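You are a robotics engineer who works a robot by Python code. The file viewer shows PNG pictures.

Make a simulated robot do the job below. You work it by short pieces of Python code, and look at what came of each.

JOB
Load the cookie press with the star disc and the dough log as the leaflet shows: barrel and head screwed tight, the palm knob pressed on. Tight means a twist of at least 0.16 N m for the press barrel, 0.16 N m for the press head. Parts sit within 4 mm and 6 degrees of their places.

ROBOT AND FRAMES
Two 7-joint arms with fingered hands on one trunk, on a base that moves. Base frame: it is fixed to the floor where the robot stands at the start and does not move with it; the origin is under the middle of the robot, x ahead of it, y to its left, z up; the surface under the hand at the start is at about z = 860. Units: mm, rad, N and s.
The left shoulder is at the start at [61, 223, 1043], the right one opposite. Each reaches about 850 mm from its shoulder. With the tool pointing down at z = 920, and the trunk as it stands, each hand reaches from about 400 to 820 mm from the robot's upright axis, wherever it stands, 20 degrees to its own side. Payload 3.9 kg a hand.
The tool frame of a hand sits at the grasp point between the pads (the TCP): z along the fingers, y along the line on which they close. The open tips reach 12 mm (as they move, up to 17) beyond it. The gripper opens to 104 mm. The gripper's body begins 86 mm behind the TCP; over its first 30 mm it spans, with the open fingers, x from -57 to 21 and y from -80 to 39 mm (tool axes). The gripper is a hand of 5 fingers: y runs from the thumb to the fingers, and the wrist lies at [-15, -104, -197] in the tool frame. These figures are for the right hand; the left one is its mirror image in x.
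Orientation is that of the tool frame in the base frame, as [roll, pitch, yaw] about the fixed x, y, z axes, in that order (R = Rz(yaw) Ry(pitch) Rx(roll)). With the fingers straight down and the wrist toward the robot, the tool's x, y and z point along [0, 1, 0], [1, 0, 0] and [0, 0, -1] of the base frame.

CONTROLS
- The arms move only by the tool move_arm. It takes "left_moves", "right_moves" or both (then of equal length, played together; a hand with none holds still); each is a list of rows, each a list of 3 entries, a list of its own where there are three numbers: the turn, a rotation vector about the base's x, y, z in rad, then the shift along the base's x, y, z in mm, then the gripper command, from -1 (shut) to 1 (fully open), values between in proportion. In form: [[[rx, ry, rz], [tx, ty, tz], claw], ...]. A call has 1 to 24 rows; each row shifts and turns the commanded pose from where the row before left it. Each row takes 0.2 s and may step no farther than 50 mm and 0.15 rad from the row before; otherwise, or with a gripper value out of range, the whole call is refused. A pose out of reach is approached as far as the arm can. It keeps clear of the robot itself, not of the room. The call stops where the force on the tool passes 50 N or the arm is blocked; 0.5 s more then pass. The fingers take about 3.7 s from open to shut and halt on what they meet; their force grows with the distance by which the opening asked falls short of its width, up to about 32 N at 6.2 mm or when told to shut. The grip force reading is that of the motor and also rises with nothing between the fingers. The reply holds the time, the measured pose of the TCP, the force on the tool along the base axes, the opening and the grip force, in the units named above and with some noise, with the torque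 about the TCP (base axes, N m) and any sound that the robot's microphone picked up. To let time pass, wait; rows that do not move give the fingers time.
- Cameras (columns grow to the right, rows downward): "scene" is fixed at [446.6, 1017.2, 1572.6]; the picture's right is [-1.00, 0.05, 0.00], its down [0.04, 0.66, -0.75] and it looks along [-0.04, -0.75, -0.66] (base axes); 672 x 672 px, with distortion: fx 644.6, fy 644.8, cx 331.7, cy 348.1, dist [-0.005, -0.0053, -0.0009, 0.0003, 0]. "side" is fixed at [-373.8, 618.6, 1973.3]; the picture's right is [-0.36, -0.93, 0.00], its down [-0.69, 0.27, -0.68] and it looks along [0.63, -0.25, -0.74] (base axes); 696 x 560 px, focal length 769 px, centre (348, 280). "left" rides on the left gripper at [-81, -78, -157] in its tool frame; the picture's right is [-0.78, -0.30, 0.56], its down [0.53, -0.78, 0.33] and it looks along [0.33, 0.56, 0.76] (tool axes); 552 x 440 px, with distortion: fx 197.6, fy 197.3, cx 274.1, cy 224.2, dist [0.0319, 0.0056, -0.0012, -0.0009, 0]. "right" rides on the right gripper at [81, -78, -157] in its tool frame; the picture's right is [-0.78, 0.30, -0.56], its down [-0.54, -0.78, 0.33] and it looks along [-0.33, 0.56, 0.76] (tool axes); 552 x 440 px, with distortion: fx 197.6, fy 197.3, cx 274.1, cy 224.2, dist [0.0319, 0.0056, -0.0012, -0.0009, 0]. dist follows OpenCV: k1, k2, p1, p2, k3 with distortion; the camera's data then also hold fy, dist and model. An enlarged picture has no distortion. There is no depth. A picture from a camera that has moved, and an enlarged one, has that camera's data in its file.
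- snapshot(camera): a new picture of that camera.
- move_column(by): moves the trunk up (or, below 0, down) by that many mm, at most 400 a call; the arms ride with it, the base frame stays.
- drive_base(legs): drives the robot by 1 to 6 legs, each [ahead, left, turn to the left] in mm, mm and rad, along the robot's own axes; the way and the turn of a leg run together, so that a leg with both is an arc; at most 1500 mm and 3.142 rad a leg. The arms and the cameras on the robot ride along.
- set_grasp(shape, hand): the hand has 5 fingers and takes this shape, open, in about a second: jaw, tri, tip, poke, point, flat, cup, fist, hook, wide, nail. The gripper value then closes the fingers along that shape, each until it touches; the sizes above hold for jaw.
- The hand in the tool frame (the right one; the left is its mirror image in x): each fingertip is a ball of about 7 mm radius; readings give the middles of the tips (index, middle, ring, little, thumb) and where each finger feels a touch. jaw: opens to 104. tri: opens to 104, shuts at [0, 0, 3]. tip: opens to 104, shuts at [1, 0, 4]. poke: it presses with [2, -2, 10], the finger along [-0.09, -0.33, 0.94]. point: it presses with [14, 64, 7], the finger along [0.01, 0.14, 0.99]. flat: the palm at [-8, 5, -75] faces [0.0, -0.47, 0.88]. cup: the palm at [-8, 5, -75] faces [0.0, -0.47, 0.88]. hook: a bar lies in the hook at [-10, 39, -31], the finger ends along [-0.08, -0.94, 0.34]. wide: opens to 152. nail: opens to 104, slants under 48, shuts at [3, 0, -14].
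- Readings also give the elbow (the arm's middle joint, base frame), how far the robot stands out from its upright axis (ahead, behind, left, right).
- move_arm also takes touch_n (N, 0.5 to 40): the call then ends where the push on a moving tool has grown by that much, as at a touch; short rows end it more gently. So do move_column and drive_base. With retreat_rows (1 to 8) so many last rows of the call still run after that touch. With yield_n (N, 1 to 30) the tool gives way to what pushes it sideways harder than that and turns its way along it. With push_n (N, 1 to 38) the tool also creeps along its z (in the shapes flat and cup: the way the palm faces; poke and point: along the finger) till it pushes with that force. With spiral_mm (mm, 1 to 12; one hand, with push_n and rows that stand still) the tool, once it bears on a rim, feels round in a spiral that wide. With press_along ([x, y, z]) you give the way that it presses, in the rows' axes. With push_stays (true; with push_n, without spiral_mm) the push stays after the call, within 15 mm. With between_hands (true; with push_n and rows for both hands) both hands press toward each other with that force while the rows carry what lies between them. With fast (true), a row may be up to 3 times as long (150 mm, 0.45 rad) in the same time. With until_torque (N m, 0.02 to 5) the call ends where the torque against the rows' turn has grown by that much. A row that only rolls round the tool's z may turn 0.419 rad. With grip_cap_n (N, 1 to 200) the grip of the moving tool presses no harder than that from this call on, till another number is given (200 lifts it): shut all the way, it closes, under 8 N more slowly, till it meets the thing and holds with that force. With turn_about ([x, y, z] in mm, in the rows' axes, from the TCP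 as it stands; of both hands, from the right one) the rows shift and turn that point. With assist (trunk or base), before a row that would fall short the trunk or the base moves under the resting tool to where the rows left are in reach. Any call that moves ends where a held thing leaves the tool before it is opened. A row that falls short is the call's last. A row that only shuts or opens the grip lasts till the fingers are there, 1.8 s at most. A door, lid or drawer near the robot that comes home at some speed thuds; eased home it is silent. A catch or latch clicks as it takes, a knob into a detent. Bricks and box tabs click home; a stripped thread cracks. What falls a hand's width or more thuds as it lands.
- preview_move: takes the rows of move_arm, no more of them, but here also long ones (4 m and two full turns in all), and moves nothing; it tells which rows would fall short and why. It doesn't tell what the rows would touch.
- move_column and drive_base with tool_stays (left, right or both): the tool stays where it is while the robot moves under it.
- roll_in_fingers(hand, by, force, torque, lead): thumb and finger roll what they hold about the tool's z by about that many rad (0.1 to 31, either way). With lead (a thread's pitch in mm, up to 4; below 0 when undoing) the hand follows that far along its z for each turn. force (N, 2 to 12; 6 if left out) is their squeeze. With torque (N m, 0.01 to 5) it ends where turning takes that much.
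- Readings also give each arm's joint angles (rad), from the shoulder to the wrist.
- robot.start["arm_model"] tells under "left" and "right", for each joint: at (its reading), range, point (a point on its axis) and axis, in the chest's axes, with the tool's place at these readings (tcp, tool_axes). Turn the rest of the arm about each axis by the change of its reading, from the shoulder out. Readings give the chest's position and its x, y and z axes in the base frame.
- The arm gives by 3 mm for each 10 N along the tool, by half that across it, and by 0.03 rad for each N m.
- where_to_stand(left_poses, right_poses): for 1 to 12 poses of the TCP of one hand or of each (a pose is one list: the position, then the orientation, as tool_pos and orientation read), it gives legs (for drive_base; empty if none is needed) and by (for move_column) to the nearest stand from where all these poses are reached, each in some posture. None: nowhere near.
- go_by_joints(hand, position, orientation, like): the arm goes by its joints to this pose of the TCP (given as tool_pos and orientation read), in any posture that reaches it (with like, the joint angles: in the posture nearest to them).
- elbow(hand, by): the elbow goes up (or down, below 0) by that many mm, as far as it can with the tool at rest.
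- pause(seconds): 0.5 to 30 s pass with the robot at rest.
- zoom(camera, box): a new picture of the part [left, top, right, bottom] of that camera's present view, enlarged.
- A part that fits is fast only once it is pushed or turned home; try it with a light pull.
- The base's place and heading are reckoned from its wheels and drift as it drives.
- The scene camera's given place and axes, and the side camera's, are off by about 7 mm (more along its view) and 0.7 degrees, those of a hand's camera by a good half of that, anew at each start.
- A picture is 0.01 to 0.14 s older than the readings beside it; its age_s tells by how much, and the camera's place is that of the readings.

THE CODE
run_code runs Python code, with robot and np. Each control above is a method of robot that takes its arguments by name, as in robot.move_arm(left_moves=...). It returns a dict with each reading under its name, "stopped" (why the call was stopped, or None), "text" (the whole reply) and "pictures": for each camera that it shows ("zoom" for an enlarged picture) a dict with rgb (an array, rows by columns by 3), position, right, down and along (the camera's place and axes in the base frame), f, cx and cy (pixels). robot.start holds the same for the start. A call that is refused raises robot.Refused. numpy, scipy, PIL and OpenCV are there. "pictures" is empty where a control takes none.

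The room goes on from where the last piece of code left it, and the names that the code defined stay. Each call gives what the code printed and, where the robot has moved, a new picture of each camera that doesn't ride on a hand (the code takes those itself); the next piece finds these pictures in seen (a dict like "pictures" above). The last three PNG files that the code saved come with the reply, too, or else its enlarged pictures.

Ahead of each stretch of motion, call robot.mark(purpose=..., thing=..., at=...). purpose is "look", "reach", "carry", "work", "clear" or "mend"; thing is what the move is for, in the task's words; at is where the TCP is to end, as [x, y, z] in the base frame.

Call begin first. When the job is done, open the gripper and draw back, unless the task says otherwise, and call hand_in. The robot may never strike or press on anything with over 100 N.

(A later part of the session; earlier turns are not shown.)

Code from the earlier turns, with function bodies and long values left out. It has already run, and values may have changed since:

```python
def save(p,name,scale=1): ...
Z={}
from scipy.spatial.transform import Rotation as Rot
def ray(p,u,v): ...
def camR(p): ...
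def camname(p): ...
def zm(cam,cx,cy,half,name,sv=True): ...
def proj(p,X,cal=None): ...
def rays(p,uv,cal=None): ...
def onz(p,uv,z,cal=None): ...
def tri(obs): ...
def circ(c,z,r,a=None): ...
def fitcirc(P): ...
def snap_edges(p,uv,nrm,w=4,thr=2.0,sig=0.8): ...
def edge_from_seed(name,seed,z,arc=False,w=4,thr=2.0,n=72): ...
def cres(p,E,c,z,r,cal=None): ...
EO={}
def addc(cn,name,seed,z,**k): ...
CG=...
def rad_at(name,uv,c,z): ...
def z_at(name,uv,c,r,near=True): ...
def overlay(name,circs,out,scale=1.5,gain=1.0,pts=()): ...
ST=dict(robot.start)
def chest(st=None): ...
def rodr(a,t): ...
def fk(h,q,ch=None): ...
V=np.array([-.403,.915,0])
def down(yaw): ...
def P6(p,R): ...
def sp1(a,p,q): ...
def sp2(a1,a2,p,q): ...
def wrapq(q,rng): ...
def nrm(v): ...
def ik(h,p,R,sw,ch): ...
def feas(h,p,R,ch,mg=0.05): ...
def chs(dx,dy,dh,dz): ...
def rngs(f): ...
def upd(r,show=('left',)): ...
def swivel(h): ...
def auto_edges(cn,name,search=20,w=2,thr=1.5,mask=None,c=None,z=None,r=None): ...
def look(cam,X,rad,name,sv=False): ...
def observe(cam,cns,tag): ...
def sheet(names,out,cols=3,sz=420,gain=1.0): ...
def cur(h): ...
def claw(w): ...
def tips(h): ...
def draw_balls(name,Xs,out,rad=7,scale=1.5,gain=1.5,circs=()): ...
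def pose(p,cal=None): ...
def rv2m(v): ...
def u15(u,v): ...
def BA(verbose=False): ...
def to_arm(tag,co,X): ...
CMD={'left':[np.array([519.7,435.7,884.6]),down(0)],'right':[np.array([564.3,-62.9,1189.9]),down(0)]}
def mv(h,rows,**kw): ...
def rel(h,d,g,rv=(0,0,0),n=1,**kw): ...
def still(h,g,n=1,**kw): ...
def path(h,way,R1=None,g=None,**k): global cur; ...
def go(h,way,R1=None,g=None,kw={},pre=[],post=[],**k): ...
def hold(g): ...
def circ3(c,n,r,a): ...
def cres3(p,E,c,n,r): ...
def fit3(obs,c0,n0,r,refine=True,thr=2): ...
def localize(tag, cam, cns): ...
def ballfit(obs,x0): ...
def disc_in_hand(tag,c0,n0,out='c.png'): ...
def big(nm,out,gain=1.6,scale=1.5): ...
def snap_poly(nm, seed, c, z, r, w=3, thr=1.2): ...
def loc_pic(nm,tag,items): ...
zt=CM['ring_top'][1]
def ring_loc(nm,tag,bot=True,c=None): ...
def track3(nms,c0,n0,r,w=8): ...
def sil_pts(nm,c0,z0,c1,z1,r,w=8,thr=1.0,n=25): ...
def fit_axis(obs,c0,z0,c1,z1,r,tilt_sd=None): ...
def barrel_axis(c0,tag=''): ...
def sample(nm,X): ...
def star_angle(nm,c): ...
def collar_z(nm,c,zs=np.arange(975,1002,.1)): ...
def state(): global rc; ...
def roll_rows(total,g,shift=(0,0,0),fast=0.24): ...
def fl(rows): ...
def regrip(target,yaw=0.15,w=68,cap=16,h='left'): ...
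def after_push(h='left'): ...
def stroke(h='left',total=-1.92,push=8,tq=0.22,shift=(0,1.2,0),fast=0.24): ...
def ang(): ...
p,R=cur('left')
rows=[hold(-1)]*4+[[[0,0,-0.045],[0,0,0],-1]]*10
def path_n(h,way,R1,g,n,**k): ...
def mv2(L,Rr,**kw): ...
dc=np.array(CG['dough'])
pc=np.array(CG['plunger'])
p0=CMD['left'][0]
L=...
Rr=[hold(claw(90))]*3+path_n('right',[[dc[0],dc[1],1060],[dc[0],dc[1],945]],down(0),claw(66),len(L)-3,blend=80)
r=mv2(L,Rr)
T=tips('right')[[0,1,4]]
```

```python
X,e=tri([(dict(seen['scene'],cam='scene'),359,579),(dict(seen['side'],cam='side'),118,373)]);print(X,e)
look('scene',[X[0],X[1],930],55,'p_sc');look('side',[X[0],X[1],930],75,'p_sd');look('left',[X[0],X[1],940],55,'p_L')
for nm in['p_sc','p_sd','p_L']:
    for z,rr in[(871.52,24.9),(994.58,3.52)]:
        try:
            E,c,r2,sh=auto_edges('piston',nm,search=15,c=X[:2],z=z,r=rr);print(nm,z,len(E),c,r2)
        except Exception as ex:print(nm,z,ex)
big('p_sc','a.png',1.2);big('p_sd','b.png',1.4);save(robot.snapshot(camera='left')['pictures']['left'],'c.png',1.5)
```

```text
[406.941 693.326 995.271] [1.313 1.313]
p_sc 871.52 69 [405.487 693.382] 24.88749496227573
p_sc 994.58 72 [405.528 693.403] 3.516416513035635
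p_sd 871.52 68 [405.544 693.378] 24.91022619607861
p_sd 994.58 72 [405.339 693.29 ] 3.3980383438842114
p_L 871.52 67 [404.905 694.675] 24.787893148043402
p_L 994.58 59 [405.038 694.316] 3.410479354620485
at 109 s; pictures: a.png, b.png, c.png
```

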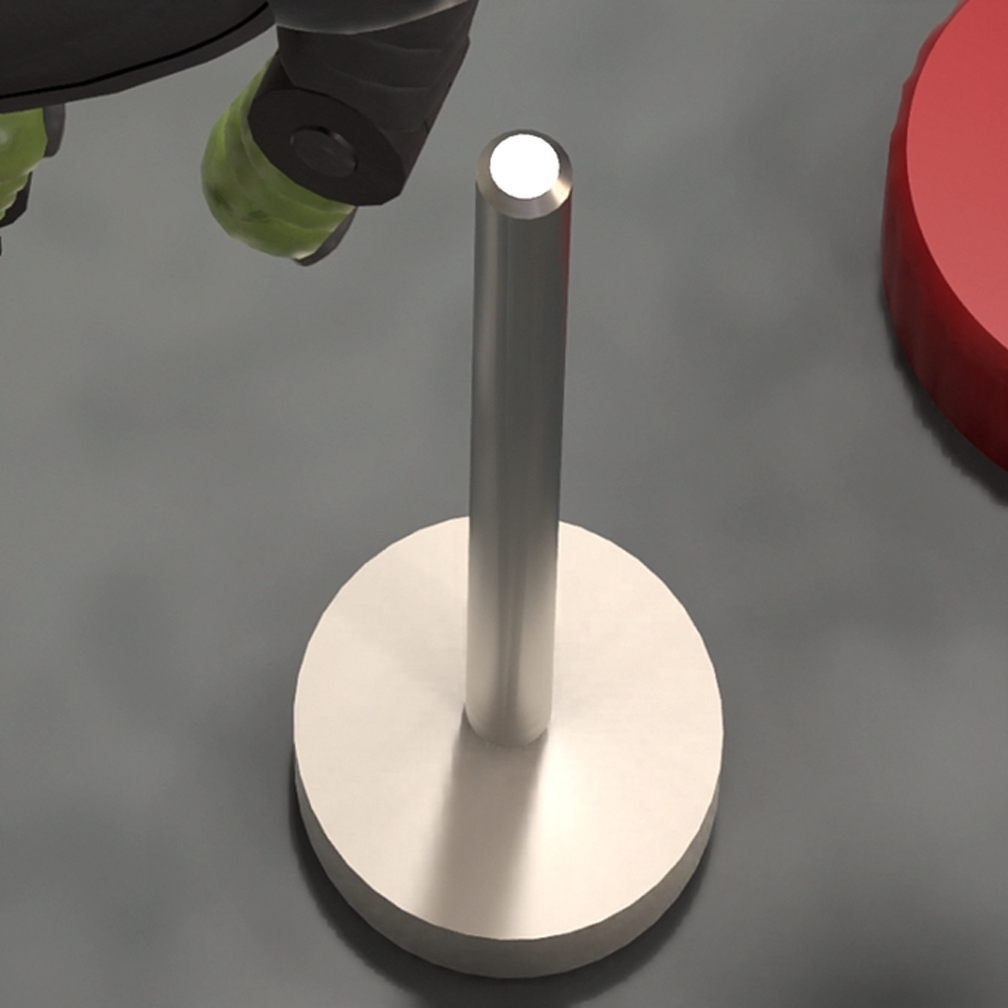

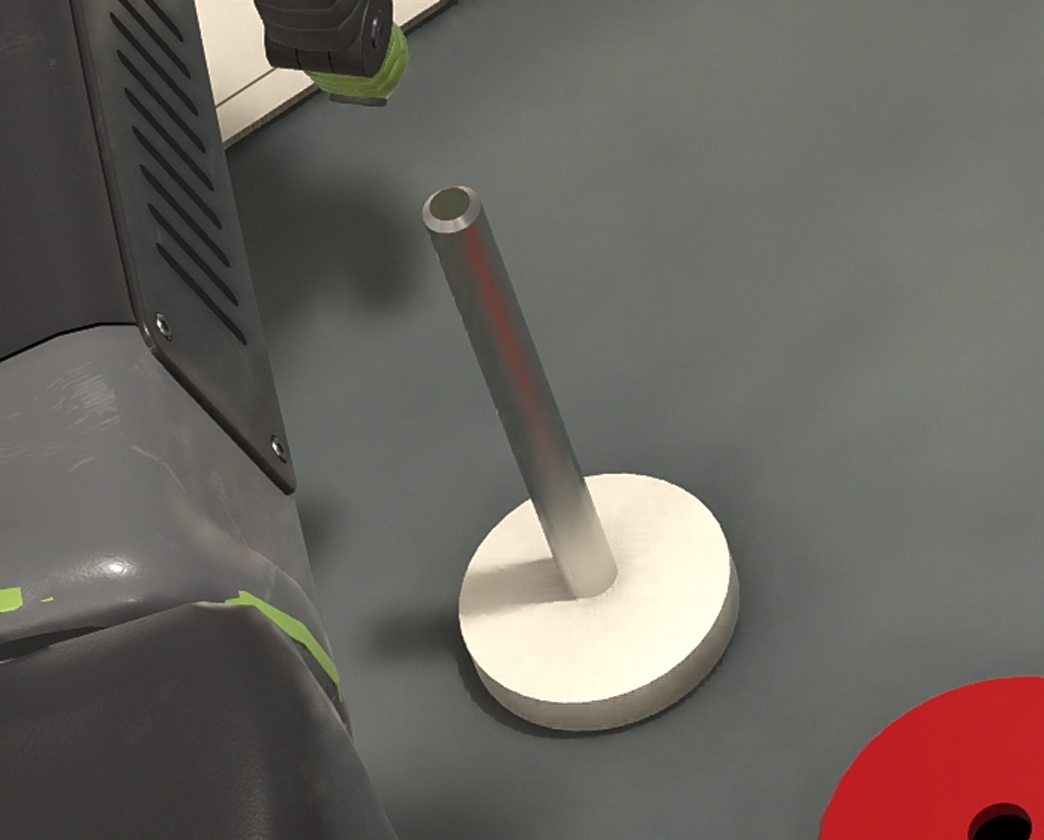

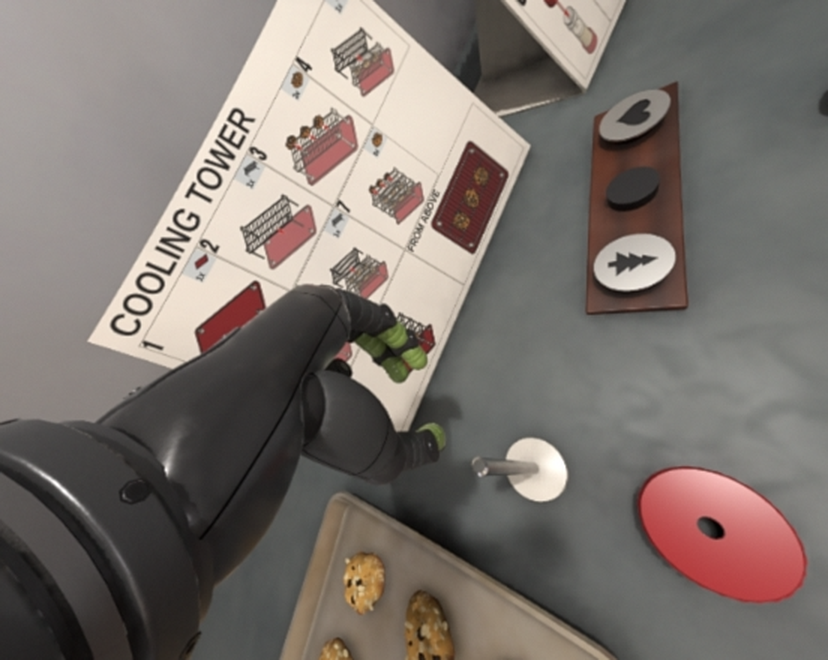

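```python
pc=np.array([405.5,693.4]);CG['plunger']=pc
for k in [k for k in EO if k[0] in('piston','rodtop','star','barrel_top','barrel_bot','ring_top','ring_bot','ring_ledge')]:pass
L=path('left',[[440,694,1025],[403.4,694.6,1025],[403.4,694.6,986]],down(-0.3),claw(36),step=20,blend=18)+[[[0,0,0],[0,0,-3],claw(28)],[[0,0,0],[0,0,-1],claw(24)]]
Rr=path_n('right',[[654.2,-79.4,921]],down(0),claw(66),len(L)-2);Rr+=[hold(claw(58))]*2
r=mv2(L,Rr)
T=tips('right')[[0,1,4]];print(T,np.linalg.norm(T[:,:2]-dc,axis=1))
look('scene',[*dc,910],55,'dg_sc');draw_balls('dg_sc',T,'a.png',gain=1.5,circs=[(dc,924.6,21)])
T=tips('left')[[0,1,4]];print(T,np.linalg.norm(T[:,:2]-pc,axis=1))
look('left',[*pc,975],40,'p_L');draw_balls('p_L',T,'b.png',gain=1.5,circs=[(pc,994.6,3.5),(pc,871.5,24.9)])
look('scene',[*pc,930],55,'p_sc');draw_balls('p_sc',T,'c.png',gain=1.3,circs=[(pc,994.6,3.5),(pc,871.5,24.9)])
E,c,r2,sh=auto_edges('piston','p_L',search=18,c=pc,z=994.58,r=3.52);p,R=cur('left');print(len(E),c,r2,'rod in tool',(np.r_[c,994.6]-p)@R,(np.r_[c,994.6]-(Z['p_L']['position']-R@[-81,-78,-157]))@R)
```

```text
t 111.6 stopped None ["left joints allow a turn about the tool's z of: [2.269, -3.316]", "right joints allow a turn about the tool's z of: [1.047, -0.175]"]
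  left [403.1, 694.4, 980.1] [3.14, -0.002, 1.262] F [-0.1, 0.5, -0.3] T [0.04, -0.01, 0.0] w 22.3 g 0.0 elbow [10.1, 726.5, 1236.3] sw 97 q [1.169, 1.527, -1.353, 1.552, 1.799, -0.768, -0.408]
   {"left joints allow a turn about the tool's z of": [2.269, -3.316]}
  right [652.6, -79.6, 922.6] [-3.138, 0.002, 1.57] F [0.0, 0.0, -0.4] T [0.04, -0.01, 0.02] w 56.0 g 0.0 elbow [265.9, -189.8, 1184.5] sw 92 q [1.372, 0.51, -1.595, 0.89, -1.962, 0.782, -2.588]
   {"right joints allow a turn about the tool's z of": [1.047, -0.175]}
  left meas-cmd [-0.3 -0.2 -1.9] [ 0.001 -0.002 -0.009]
  right meas-cmd [-1.6 -0.2  1.6] [-0.002  0.004 -0.001]
[[688.291 -72.536 918.558]
 [689.078 -88.637 918.487]
 [616.889 -79.578 919.528]] [34.036 35.696 37.931]
[[415.671 681.474 976.908]
 [419.559 698.601 977.741]
 [394.824 696.095 980.185]] [15.674 14.99  11.011]
72 [404.685 692.092] 3.4066375983206627 rod in tool [ -1.689   2.234 -14.5  ] [ -0.521   2.222 -16.411]
at 112 s; pictures: scene, side, a.png, b.png, c.png
```

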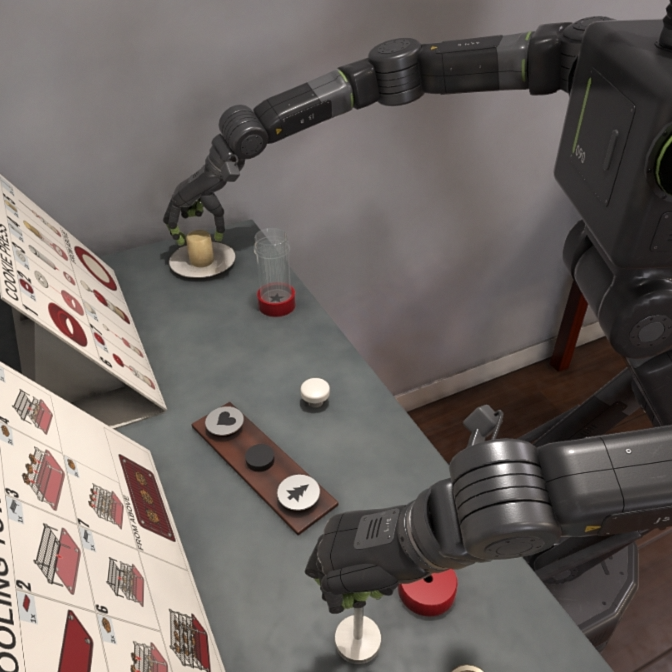

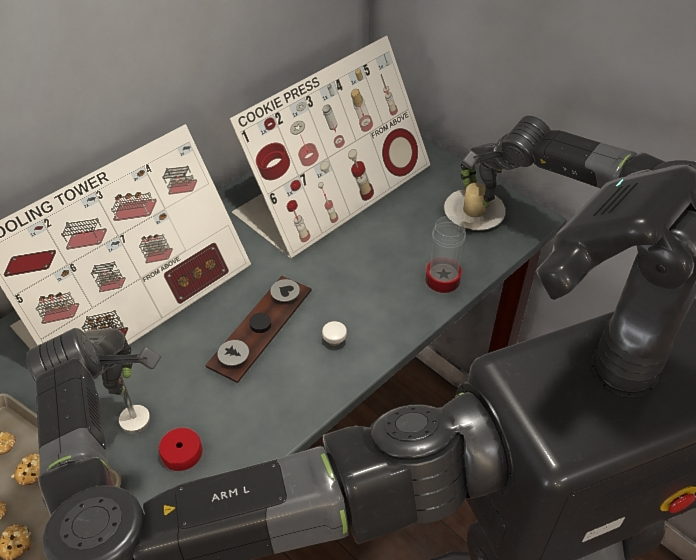

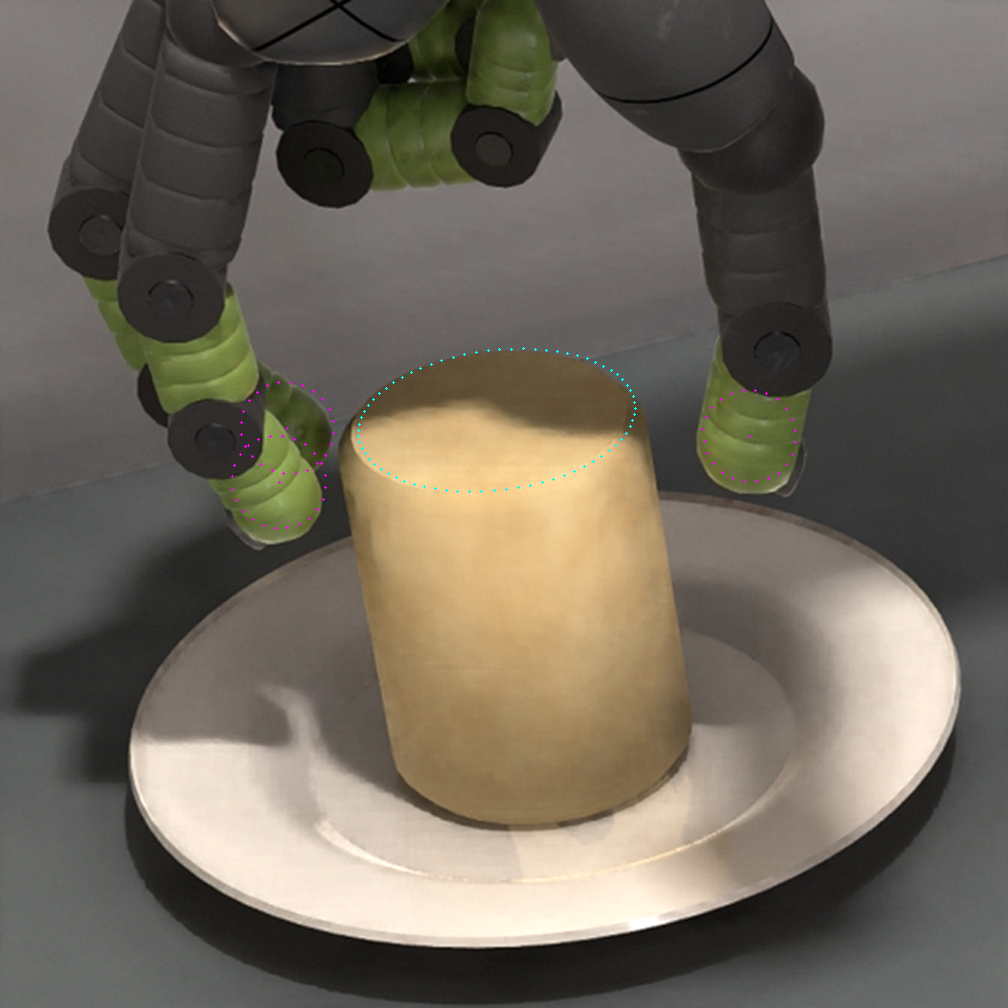

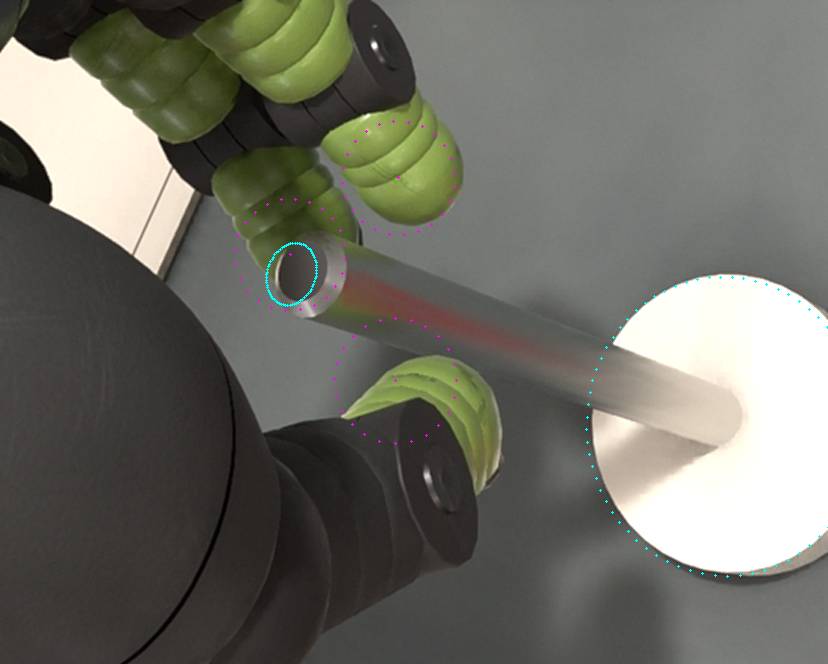

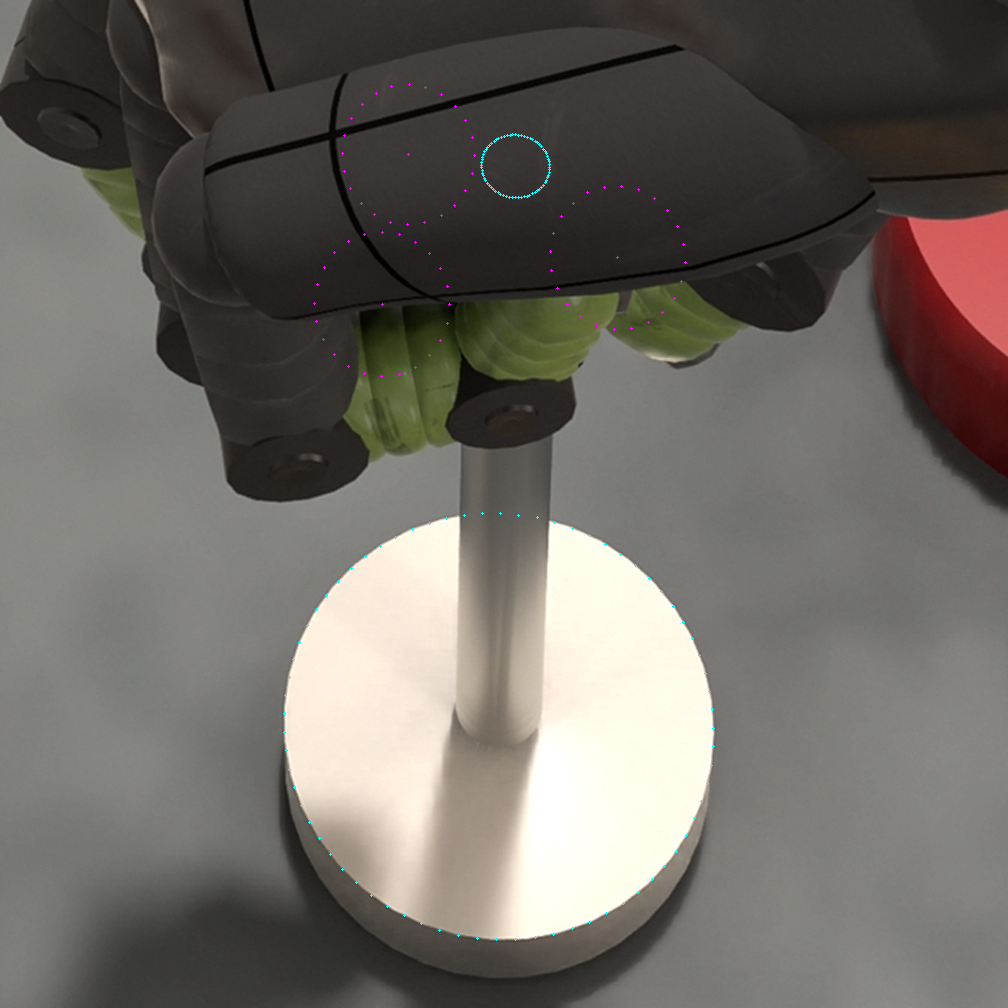

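```python
GP=claw(2.0)
r=mv2([hold(claw(18)),hold(GP),hold(GP)],[[[0,0,0],[0.8,0,-1.5],claw(54)],hold(-1),hold(-1)],grip_cap_n=5)
print(ST['left_fingertips'],ST['right_fingertips'])
T=tips('right')[[0,1,4]]
look('scene',[*dc,910],55,'dg_sc');draw_balls('dg_sc',T,'a.png',gain=1.5,circs=[(dc,924.6,21)])
T=tips('left')[[0,1,4]]
look('left',[*pc,975],40,'p_L');draw_balls('p_L',T,'b.png',gain=1.5,circs=[(pc,994.6,3.5),(pc,871.5,24.9)])
rc=np.array([505.1,69.4]);state()
```

```text
t 113.7 stopped None ["left joints allow a turn about the tool's z of: [2.269, -3.316]", "right joints allow a turn about the tool's z of: [1.047, -0.175]"]
  left [403.0, 694.4, 980.2] [3.14, -0.004, 1.262] F [0.1, -0.6, 0.2] T [-0.03, 0.01, -0.04] w 2.8 g 4.9 elbow [11.0, 727.1, 1236.8] sw 97 q [1.169, 1.529, -1.353, 1.553, 1.799, -0.768, -0.408]
   {'left_mean force': [-0.02, -0.15, 0.18], 'left_touch': [[-4.3, 4.0, 4.6], [3.6, 4.0, 4.8], None, None, [-1.1, -4.0, 2.9]], "left joints allow a turn about the tool's z of": [2.269, -3.316]}
  right [653.4, -80.5, 921.0] [-3.138, 0.002, 1.57] F [-0.6, 0.3, -0.5] T [-0.01, 0.0, 0.0] w 41.3 g 4.8 elbow [262.7, -189.6, 1184.0] sw 92 q [1.37, 0.506, -1.595, 0.88, -1.958, 0.78, -2.594]
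   {'right_mean force': [-0.09, 0.23, -0.15], 'right_touch': [[7.9, 22.6, 3.6], [-6.9, 23.8, 3.7], None, None, [0.3, -22.0, 3.6]], "right joints allow a turn about the tool's z of": [1.047, -0.175]}
  left meas-cmd [-0.4 -0.2 -1.8] [ 0.003 -0.003 -0.009]
  right meas-cmd [-1.6 -1.1  1.5] [-0.002  0.004 -0.001]
[[-8.6, 6.6, 3.9], [7.9, 6.6, 3.9], [25.1, -7.5, -60.8], [35.3, -8.2, -66.2], [-1.0, -9.7, 2.9]] [[9.1, 27.3, 3.6], [-9.1, 27.6, 3.3], [-24.5, -6.9, -62.4], [-36.5, -7.8, -68.0], [-0.1, -28.2, 3.2]]
b_sc 49 0.13
b_sd 50 0.07
foot [505.831  69.494] top [504.565  69.941] r 27.757420548048376
ring b_sc 33 [505.081  69.799] 34.00198744630456
ring b_sd 32 [505.168  69.712] 33.91349674847203
star [(np.float64(-24.1), np.float64(29.0)), (np.float64(-24.3), np.float64(23.3))] collar top [np.float64(987.2), np.float64(987.7)]
at 114 s; pictures: scene, side, a.png, b.png
```

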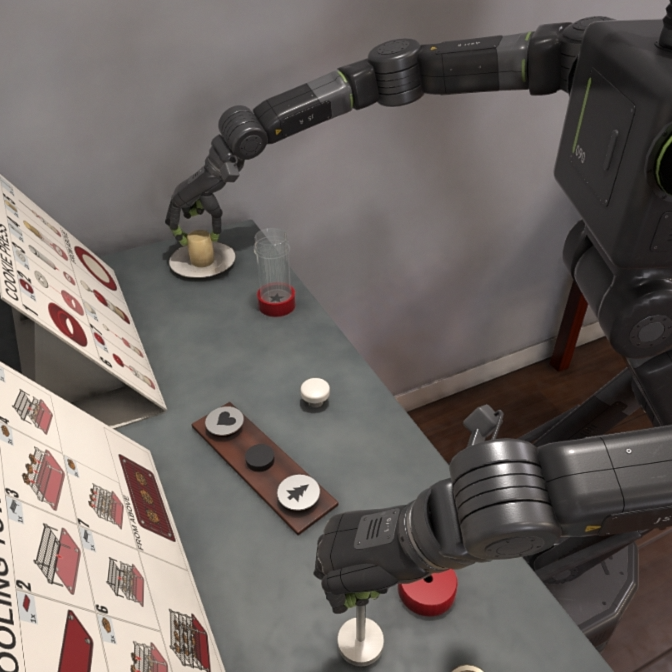

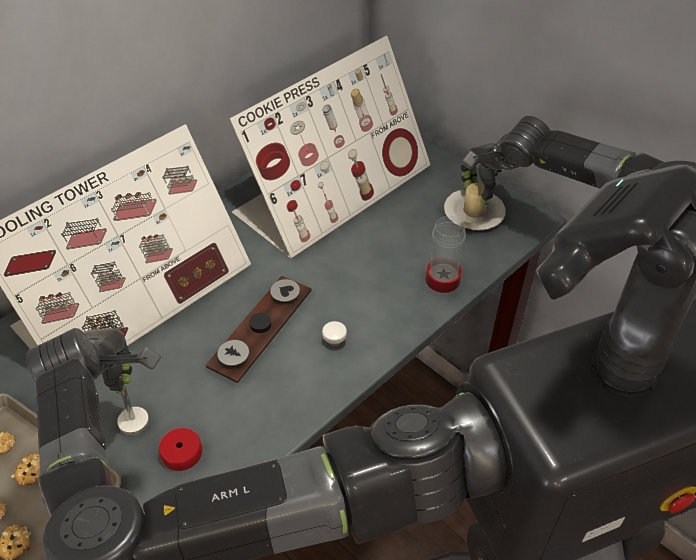

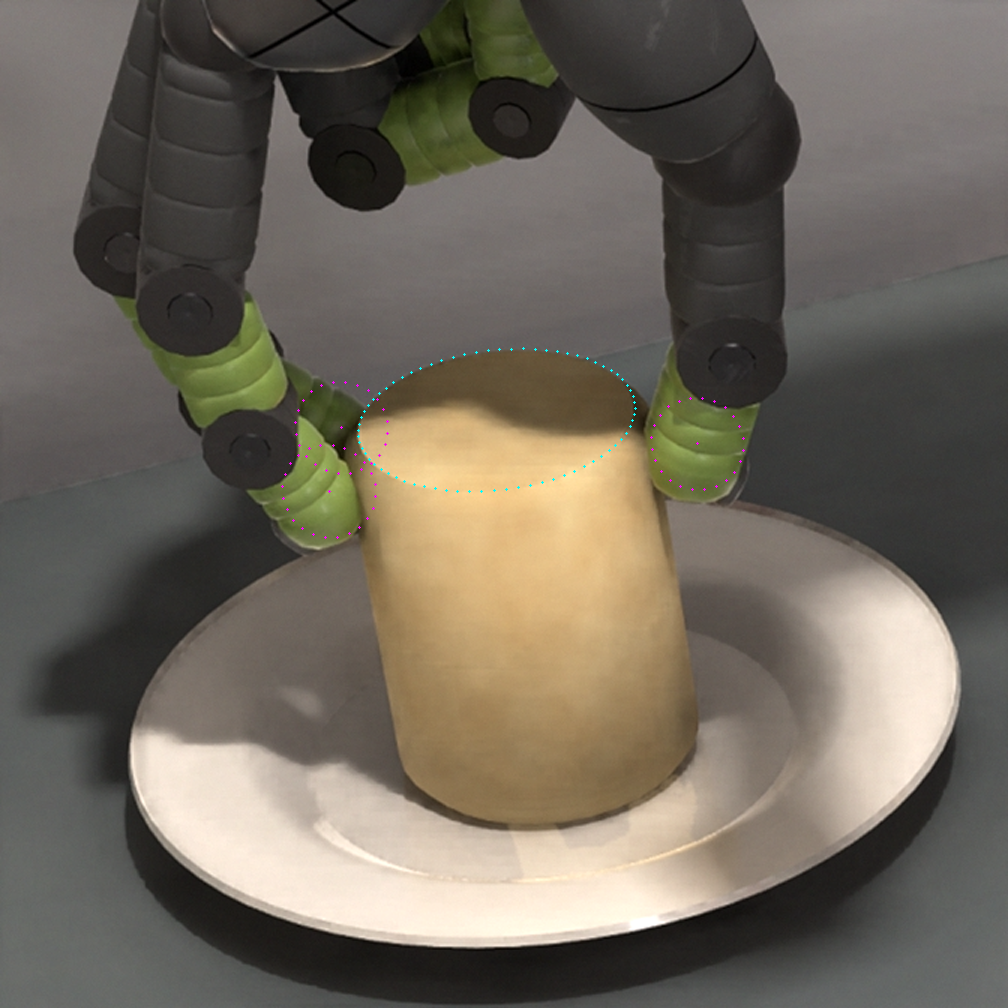

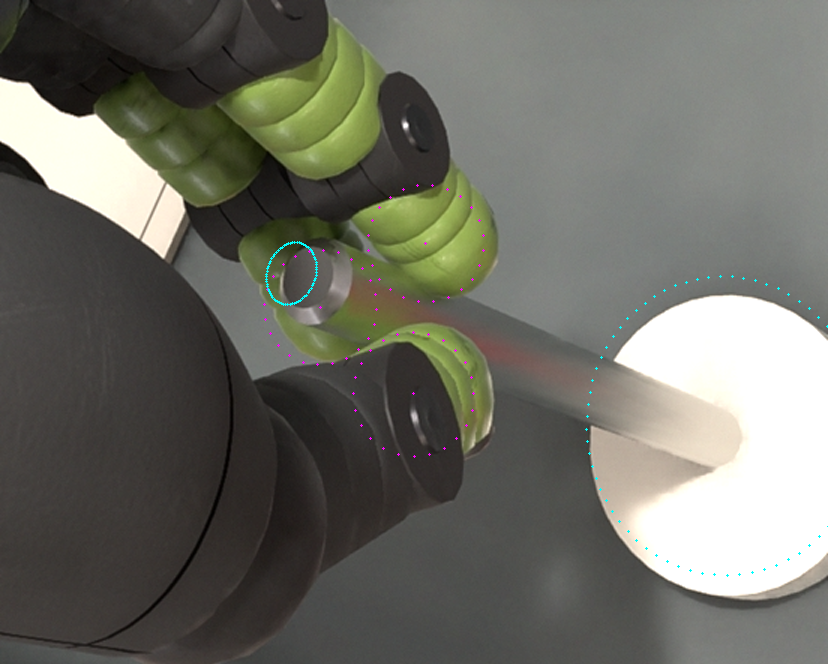

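```python
rc=np.array([505.1,69.75])
robot.mark(purpose='carry',thing='dough log',at=[504.3,68.5,1019])
p0=CMD['right'][0]
r=go('right',[[p0[0],p0[1],960],[560,15,1090],[504.6,68.6,1090],[504.6,68.6,1070]],down(0.1),-1,step=36,blend=45,post=[[[0,0,0],[0,0,-2],-1]])
for cam,o in[('scene','a'),('side','b'),('right','c')]:
    look(cam,[*rc,1030],55,'dg_'+cam);overlay('dg_'+cam,[(rc,1004.8,28),(rc,cur('right')[0][2]-54.4,23),(rc,cur('right')[0][2]+3.6,21)],o+'.png',gain=1.6)
z=cur('right')[0][2]
obs={nm:sil_pts(nm,rc,z-52,rc,z-15,23,w=18,thr=4) for nm in['dg_scene','dg_side']}
a,b,rr=fit_axis(obs,rc,z-56,rc,z,23);print(a-rc,b-rc,rr)
```

```text
t 116.8 stopped None ["right joints allow a turn about the tool's z of: [2.443, -0.698]"]
  right [502.5, 68.9, 1069.0] [-3.137, 0.006, 1.665] F [0.3, -0.3, -1.4] T [-0.01, -0.01, 0.01] w 41.4 g 4.6 elbow [253.4, -222.3, 1263.1] sw 91 q [1.639, 0.623, -1.583, 1.758, -2.087, 1.278, -2.021]
   {'right_touch': [[8.0, 23.1, 4.4], [-7.3, 23.3, 3.2], None, None, [-0.5, -22.1, 2.7]], "right joints allow a turn about the tool's z of": [2.443, -0.698]}
  meas-cmd [-2.1  0.3  1. ] [-0.006  0.004 -0.006]
dg_scene 50 0.03
dg_side 48 0.05
[-1.307 -0.654] [-1.299  0.491] 23.482803164658332
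at 117 s; pictures: scene, side, a.png, b.png, c.png
```

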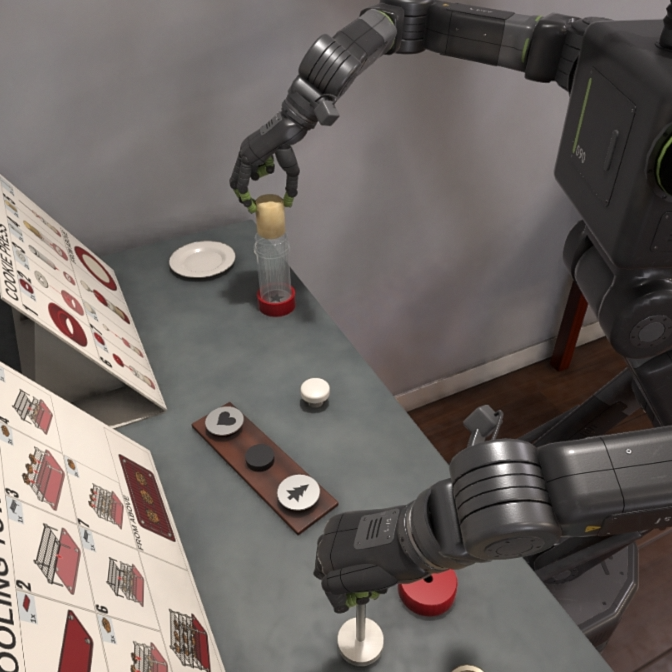

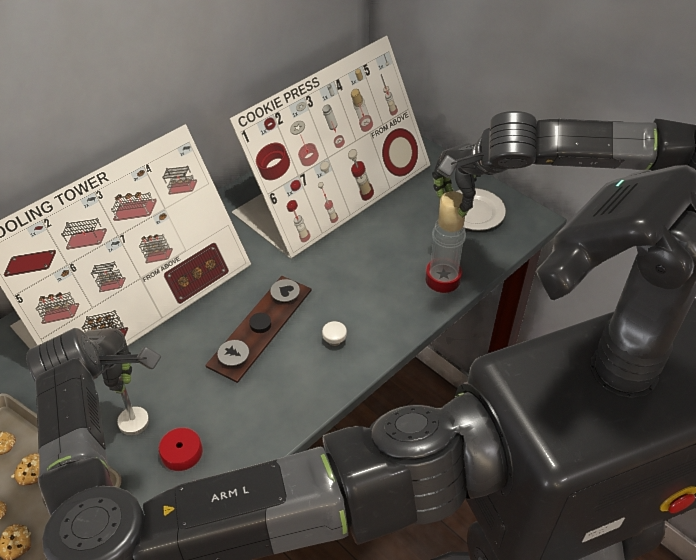

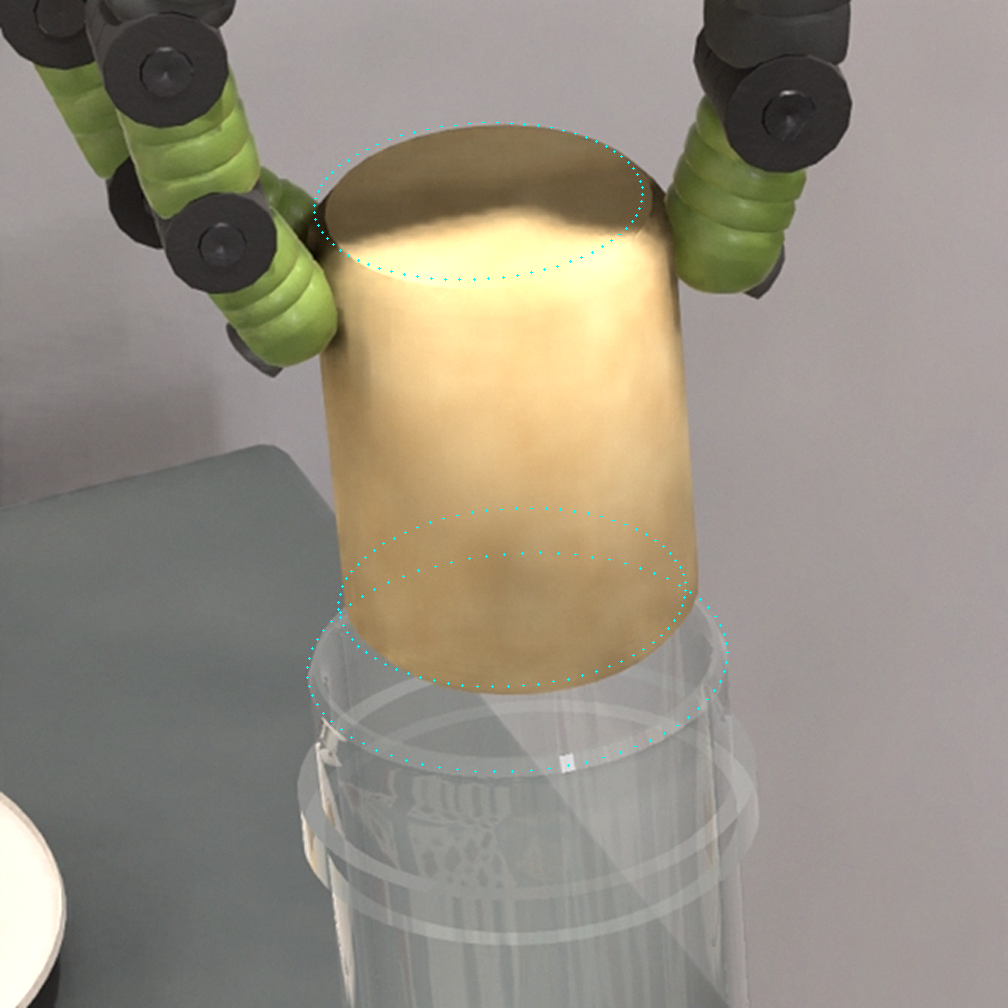

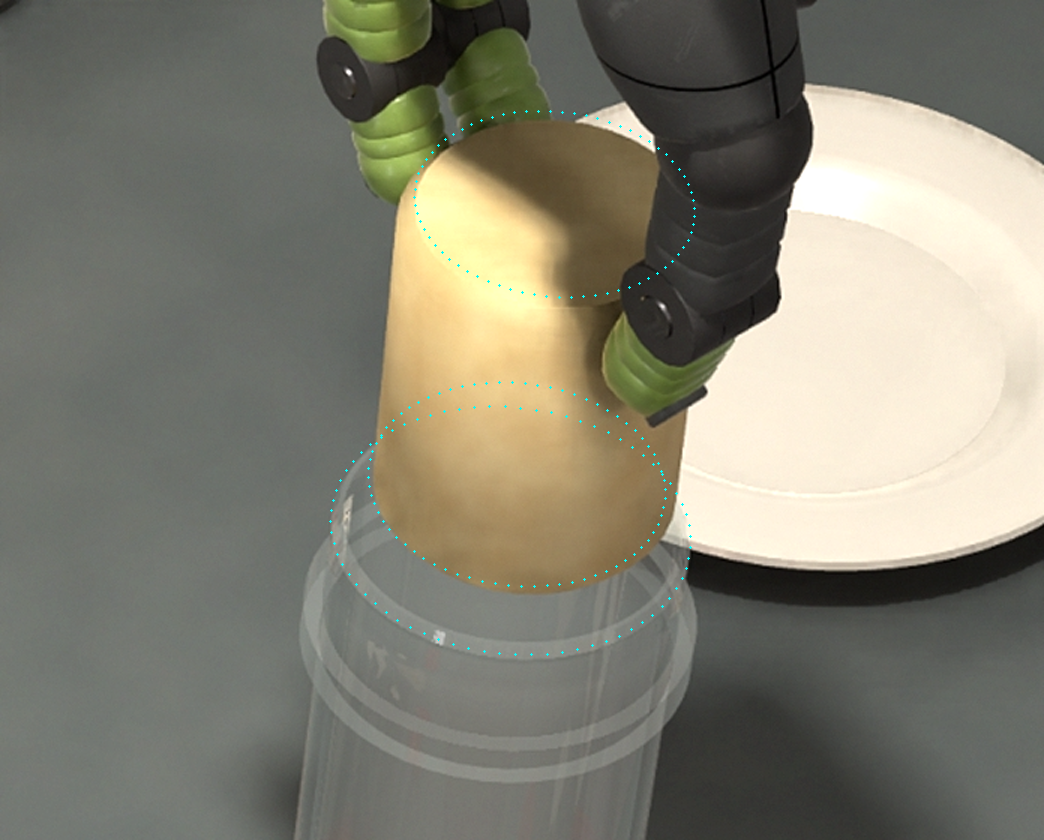

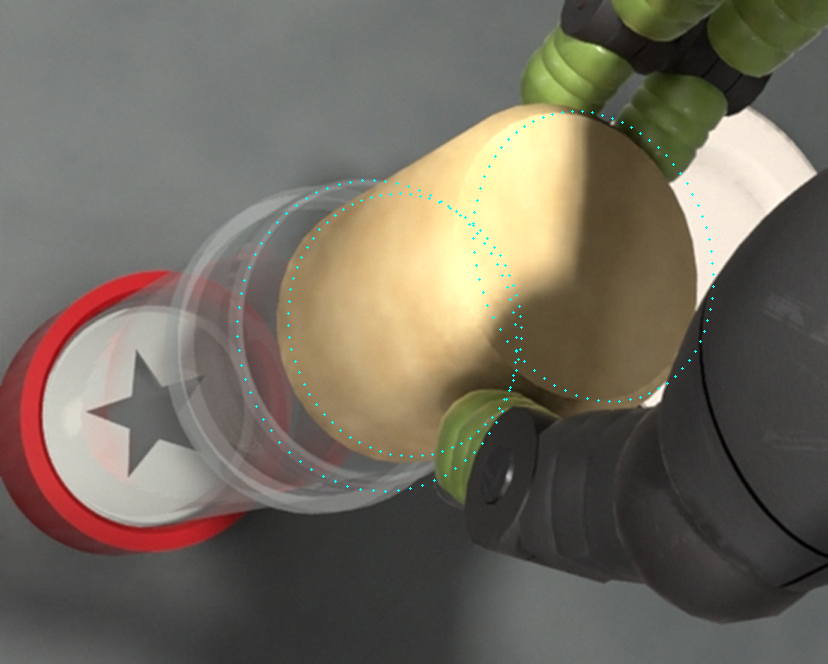

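```python
rows=[[[0.008,0,0],[0.8,0,-3],-1]]+[[[0,0,0],[0,0,-5],-1]]*9+[[[0,0,0],[0,0,-2],-1]]
r=mv('right',rows,touch_n=3)
assert cur('right')[0][2]<1024
r=mv('right',[hold(claw(58))])
look('scene',[*rc,935],75,'b_sc');overlay('b_sc',[(rc,936,21),(rc,zt,34)],'a.png',gain=1.7)
look('right',[*rc,960],45,'b_R');overlay('b_R',[(rc,936,21),(rc,zt,34)],'b.png',gain=1.7)
```

```text
t 119.4 stopped None ["right joints allow a turn about the tool's z of: [2.443, -0.698]"]
  right [502.4, 66.5, 1019.8] [-3.137, -0.002, 1.664] F [0.3, -0.2, -1.7] T [-0.02, -0.04, 0.01] w 41.4 g 5.1 elbow [251.1, -222.8, 1238.7] sw 92 q [1.553, 0.628, -1.621, 1.754, -2.182, 1.206, -1.981]
   {'right_touch': [[8.8, 22.8, 4.3], [-7.5, 23.8, 3.8], None, None, [-0.5, -22.2, 3.2]], "right joints allow a turn about the tool's z of": [2.443, -0.698]}
  meas-cmd [-3.  -2.1  1.8] [-0.006  0.005 -0.007]
t 121.0 stopped None ["right joints allow a turn about the tool's z of: [2.443, -0.698]"]
  right [502.3, 66.6, 1019.6] [-3.137, -0.002, 1.665] F [-0.8, 1.2, 0.2] T [-0.01, 0.02, 0.0] w 58.6 g 0.1 elbow [255.3, -223.2, 1234.6] sw 92 q [1.552, 0.628, -1.621, 1.754, -2.182, 1.204, -1.981]
   {'right_mean force': [-0.09, -0.17, -0.56], "right joints allow a turn about the tool's z of": [2.443, -0.698]}
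  meas-cmd [-3.1 -2.   1.6] [-0.006  0.005 -0.006]
at 121 s; pictures: scene, side, a.png, b.png
```

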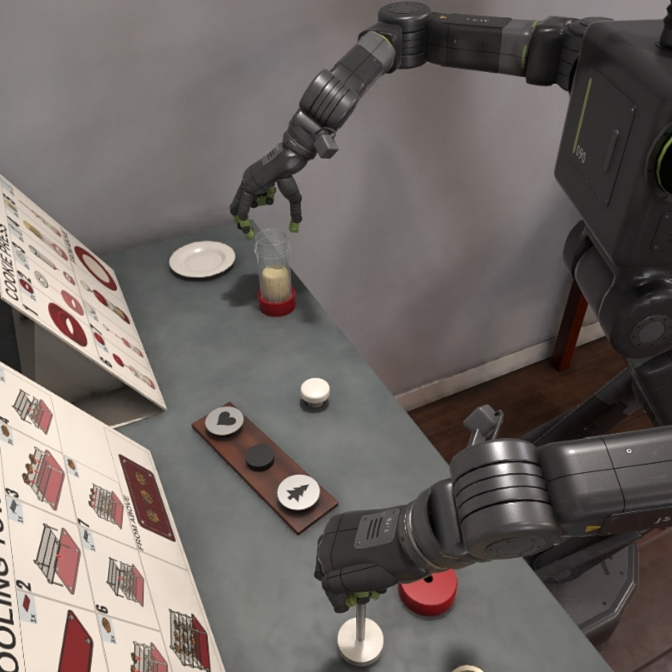

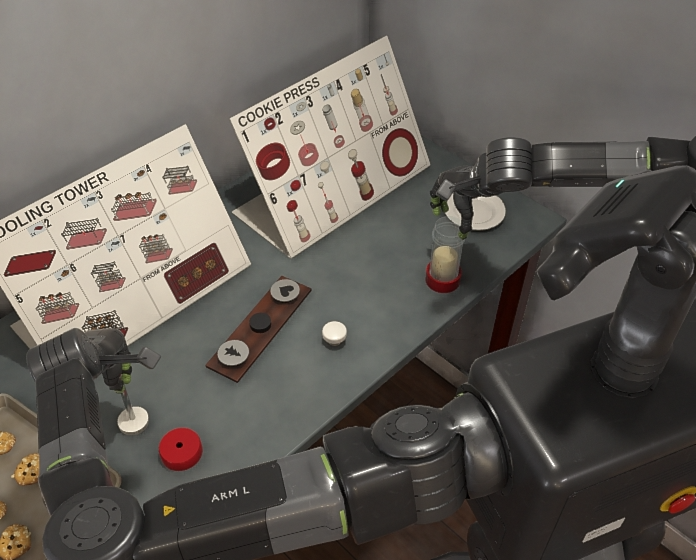

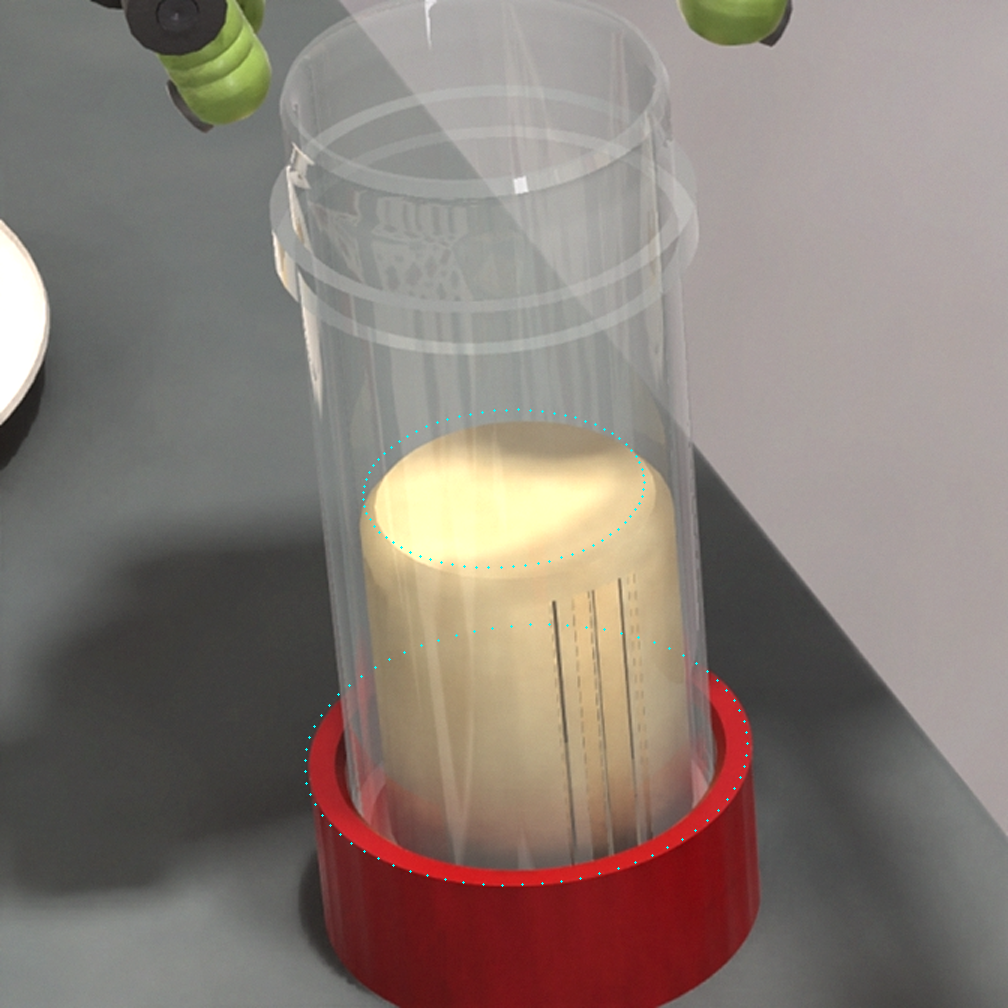

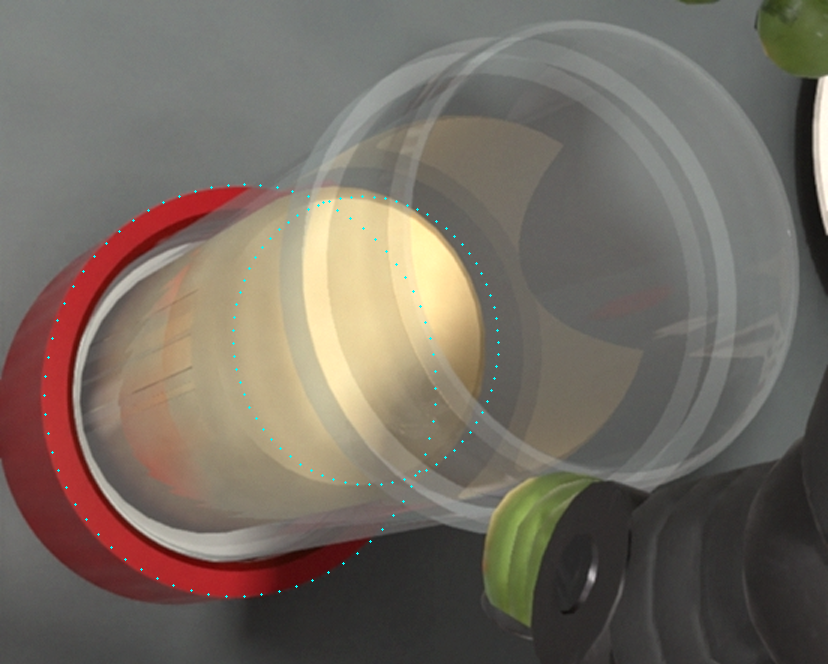

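```python
park=np.array([420,-140,1060.])
print([(o[0],int(o[3]@V),int(o[4]@V)) for o in feas('right',park,down(0.1),chest())])
robot.mark(purpose='carry',thing='plunger',at=[503,69,1057])
p0=CMD['left'][0];q0=CMD['right'][0]
L=path('left',[[p0[0],p0[1],1040],[485,190,1158],[502.5,68.5,1158],[502.5,68.5,1138]],down(-0.3),GP,step=38,blend=45)+[[[0,0,0],[0,0,-1.5],GP]]
Rr=path('right',[[q0[0],q0[1],1055],park],down(0.1),claw(70),step=36,blend=25)
print(len(L),len(Rr))
r=mv2(L,Rr)
z=cur('left')[0][2]
for cam,o in[('scene','a'),('side','b'),('left','c')]:
    look(cam,[*rc,1055 if cam!='left' else 1030],70 if cam!='left' else 55,'pl_'+cam);overlay('pl_'+cam,[(rc,1004.8,28),(rc,z-108.6,24.9)],o+'.png',gain=1.5)
```

```text
[(30, -270, -279), (40, -297, -279), (50, -319, -279), (60, -337, -279), (70, -350, -279), (80, -358, -279), (90, -360, -279), (100, -356, -279), (110, -347, -279), (120, -332, -279), (130, -312, -279), (140, -288, -279)]
23 10
t 126.9 stopped None ["left joints allow a turn about the tool's z of: [1.571, -1.222]", "right joints allow a turn about the tool's z of: [5.76, -0.349]"]
  left [503.0, 70.2, 1135.3] [3.14, -0.004, 1.262] F [0.2, -0.1, -1.2] T [-0.01, 0.0, -0.02] w 0.4 g 5.1 elbow [300.6, 398.5, 1277.8] sw 86 q [1.674, 0.058, -1.419, 1.33, 1.093, -1.377, 0.981]
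   {'left_touch': [[-3.6, 4.0, 3.5], [4.2, 3.6, 3.8], None, None, [0.2, -2.8, 3.3]], "left joints allow a turn about the tool's z of": [1.571, -1.222]}
  right [418.7, -139.3, 1061.8] [-3.137, -0.004, 1.664] F [0.2, -0.2, -1.0] T [0.03, 0.01, 0.04] w 71.2 g 0.0 elbow [81.7, -358.8, 1250.6] sw 89 q [1.628, 1.299, -1.576, 2.063, -1.963, 1.11, -2.377]
   {"right joints allow a turn about the tool's z of": [5.76, -0.349]}
  left meas-cmd [ 0.5  1.7 -1.2] [ 0.003 -0.003 -0.009]
  right meas-cmd [-1.3  0.7  1.8] [ 0.004  0.005 -0.007]
at 127 s; pictures: scene, side, a.png, b.png, c.png
```

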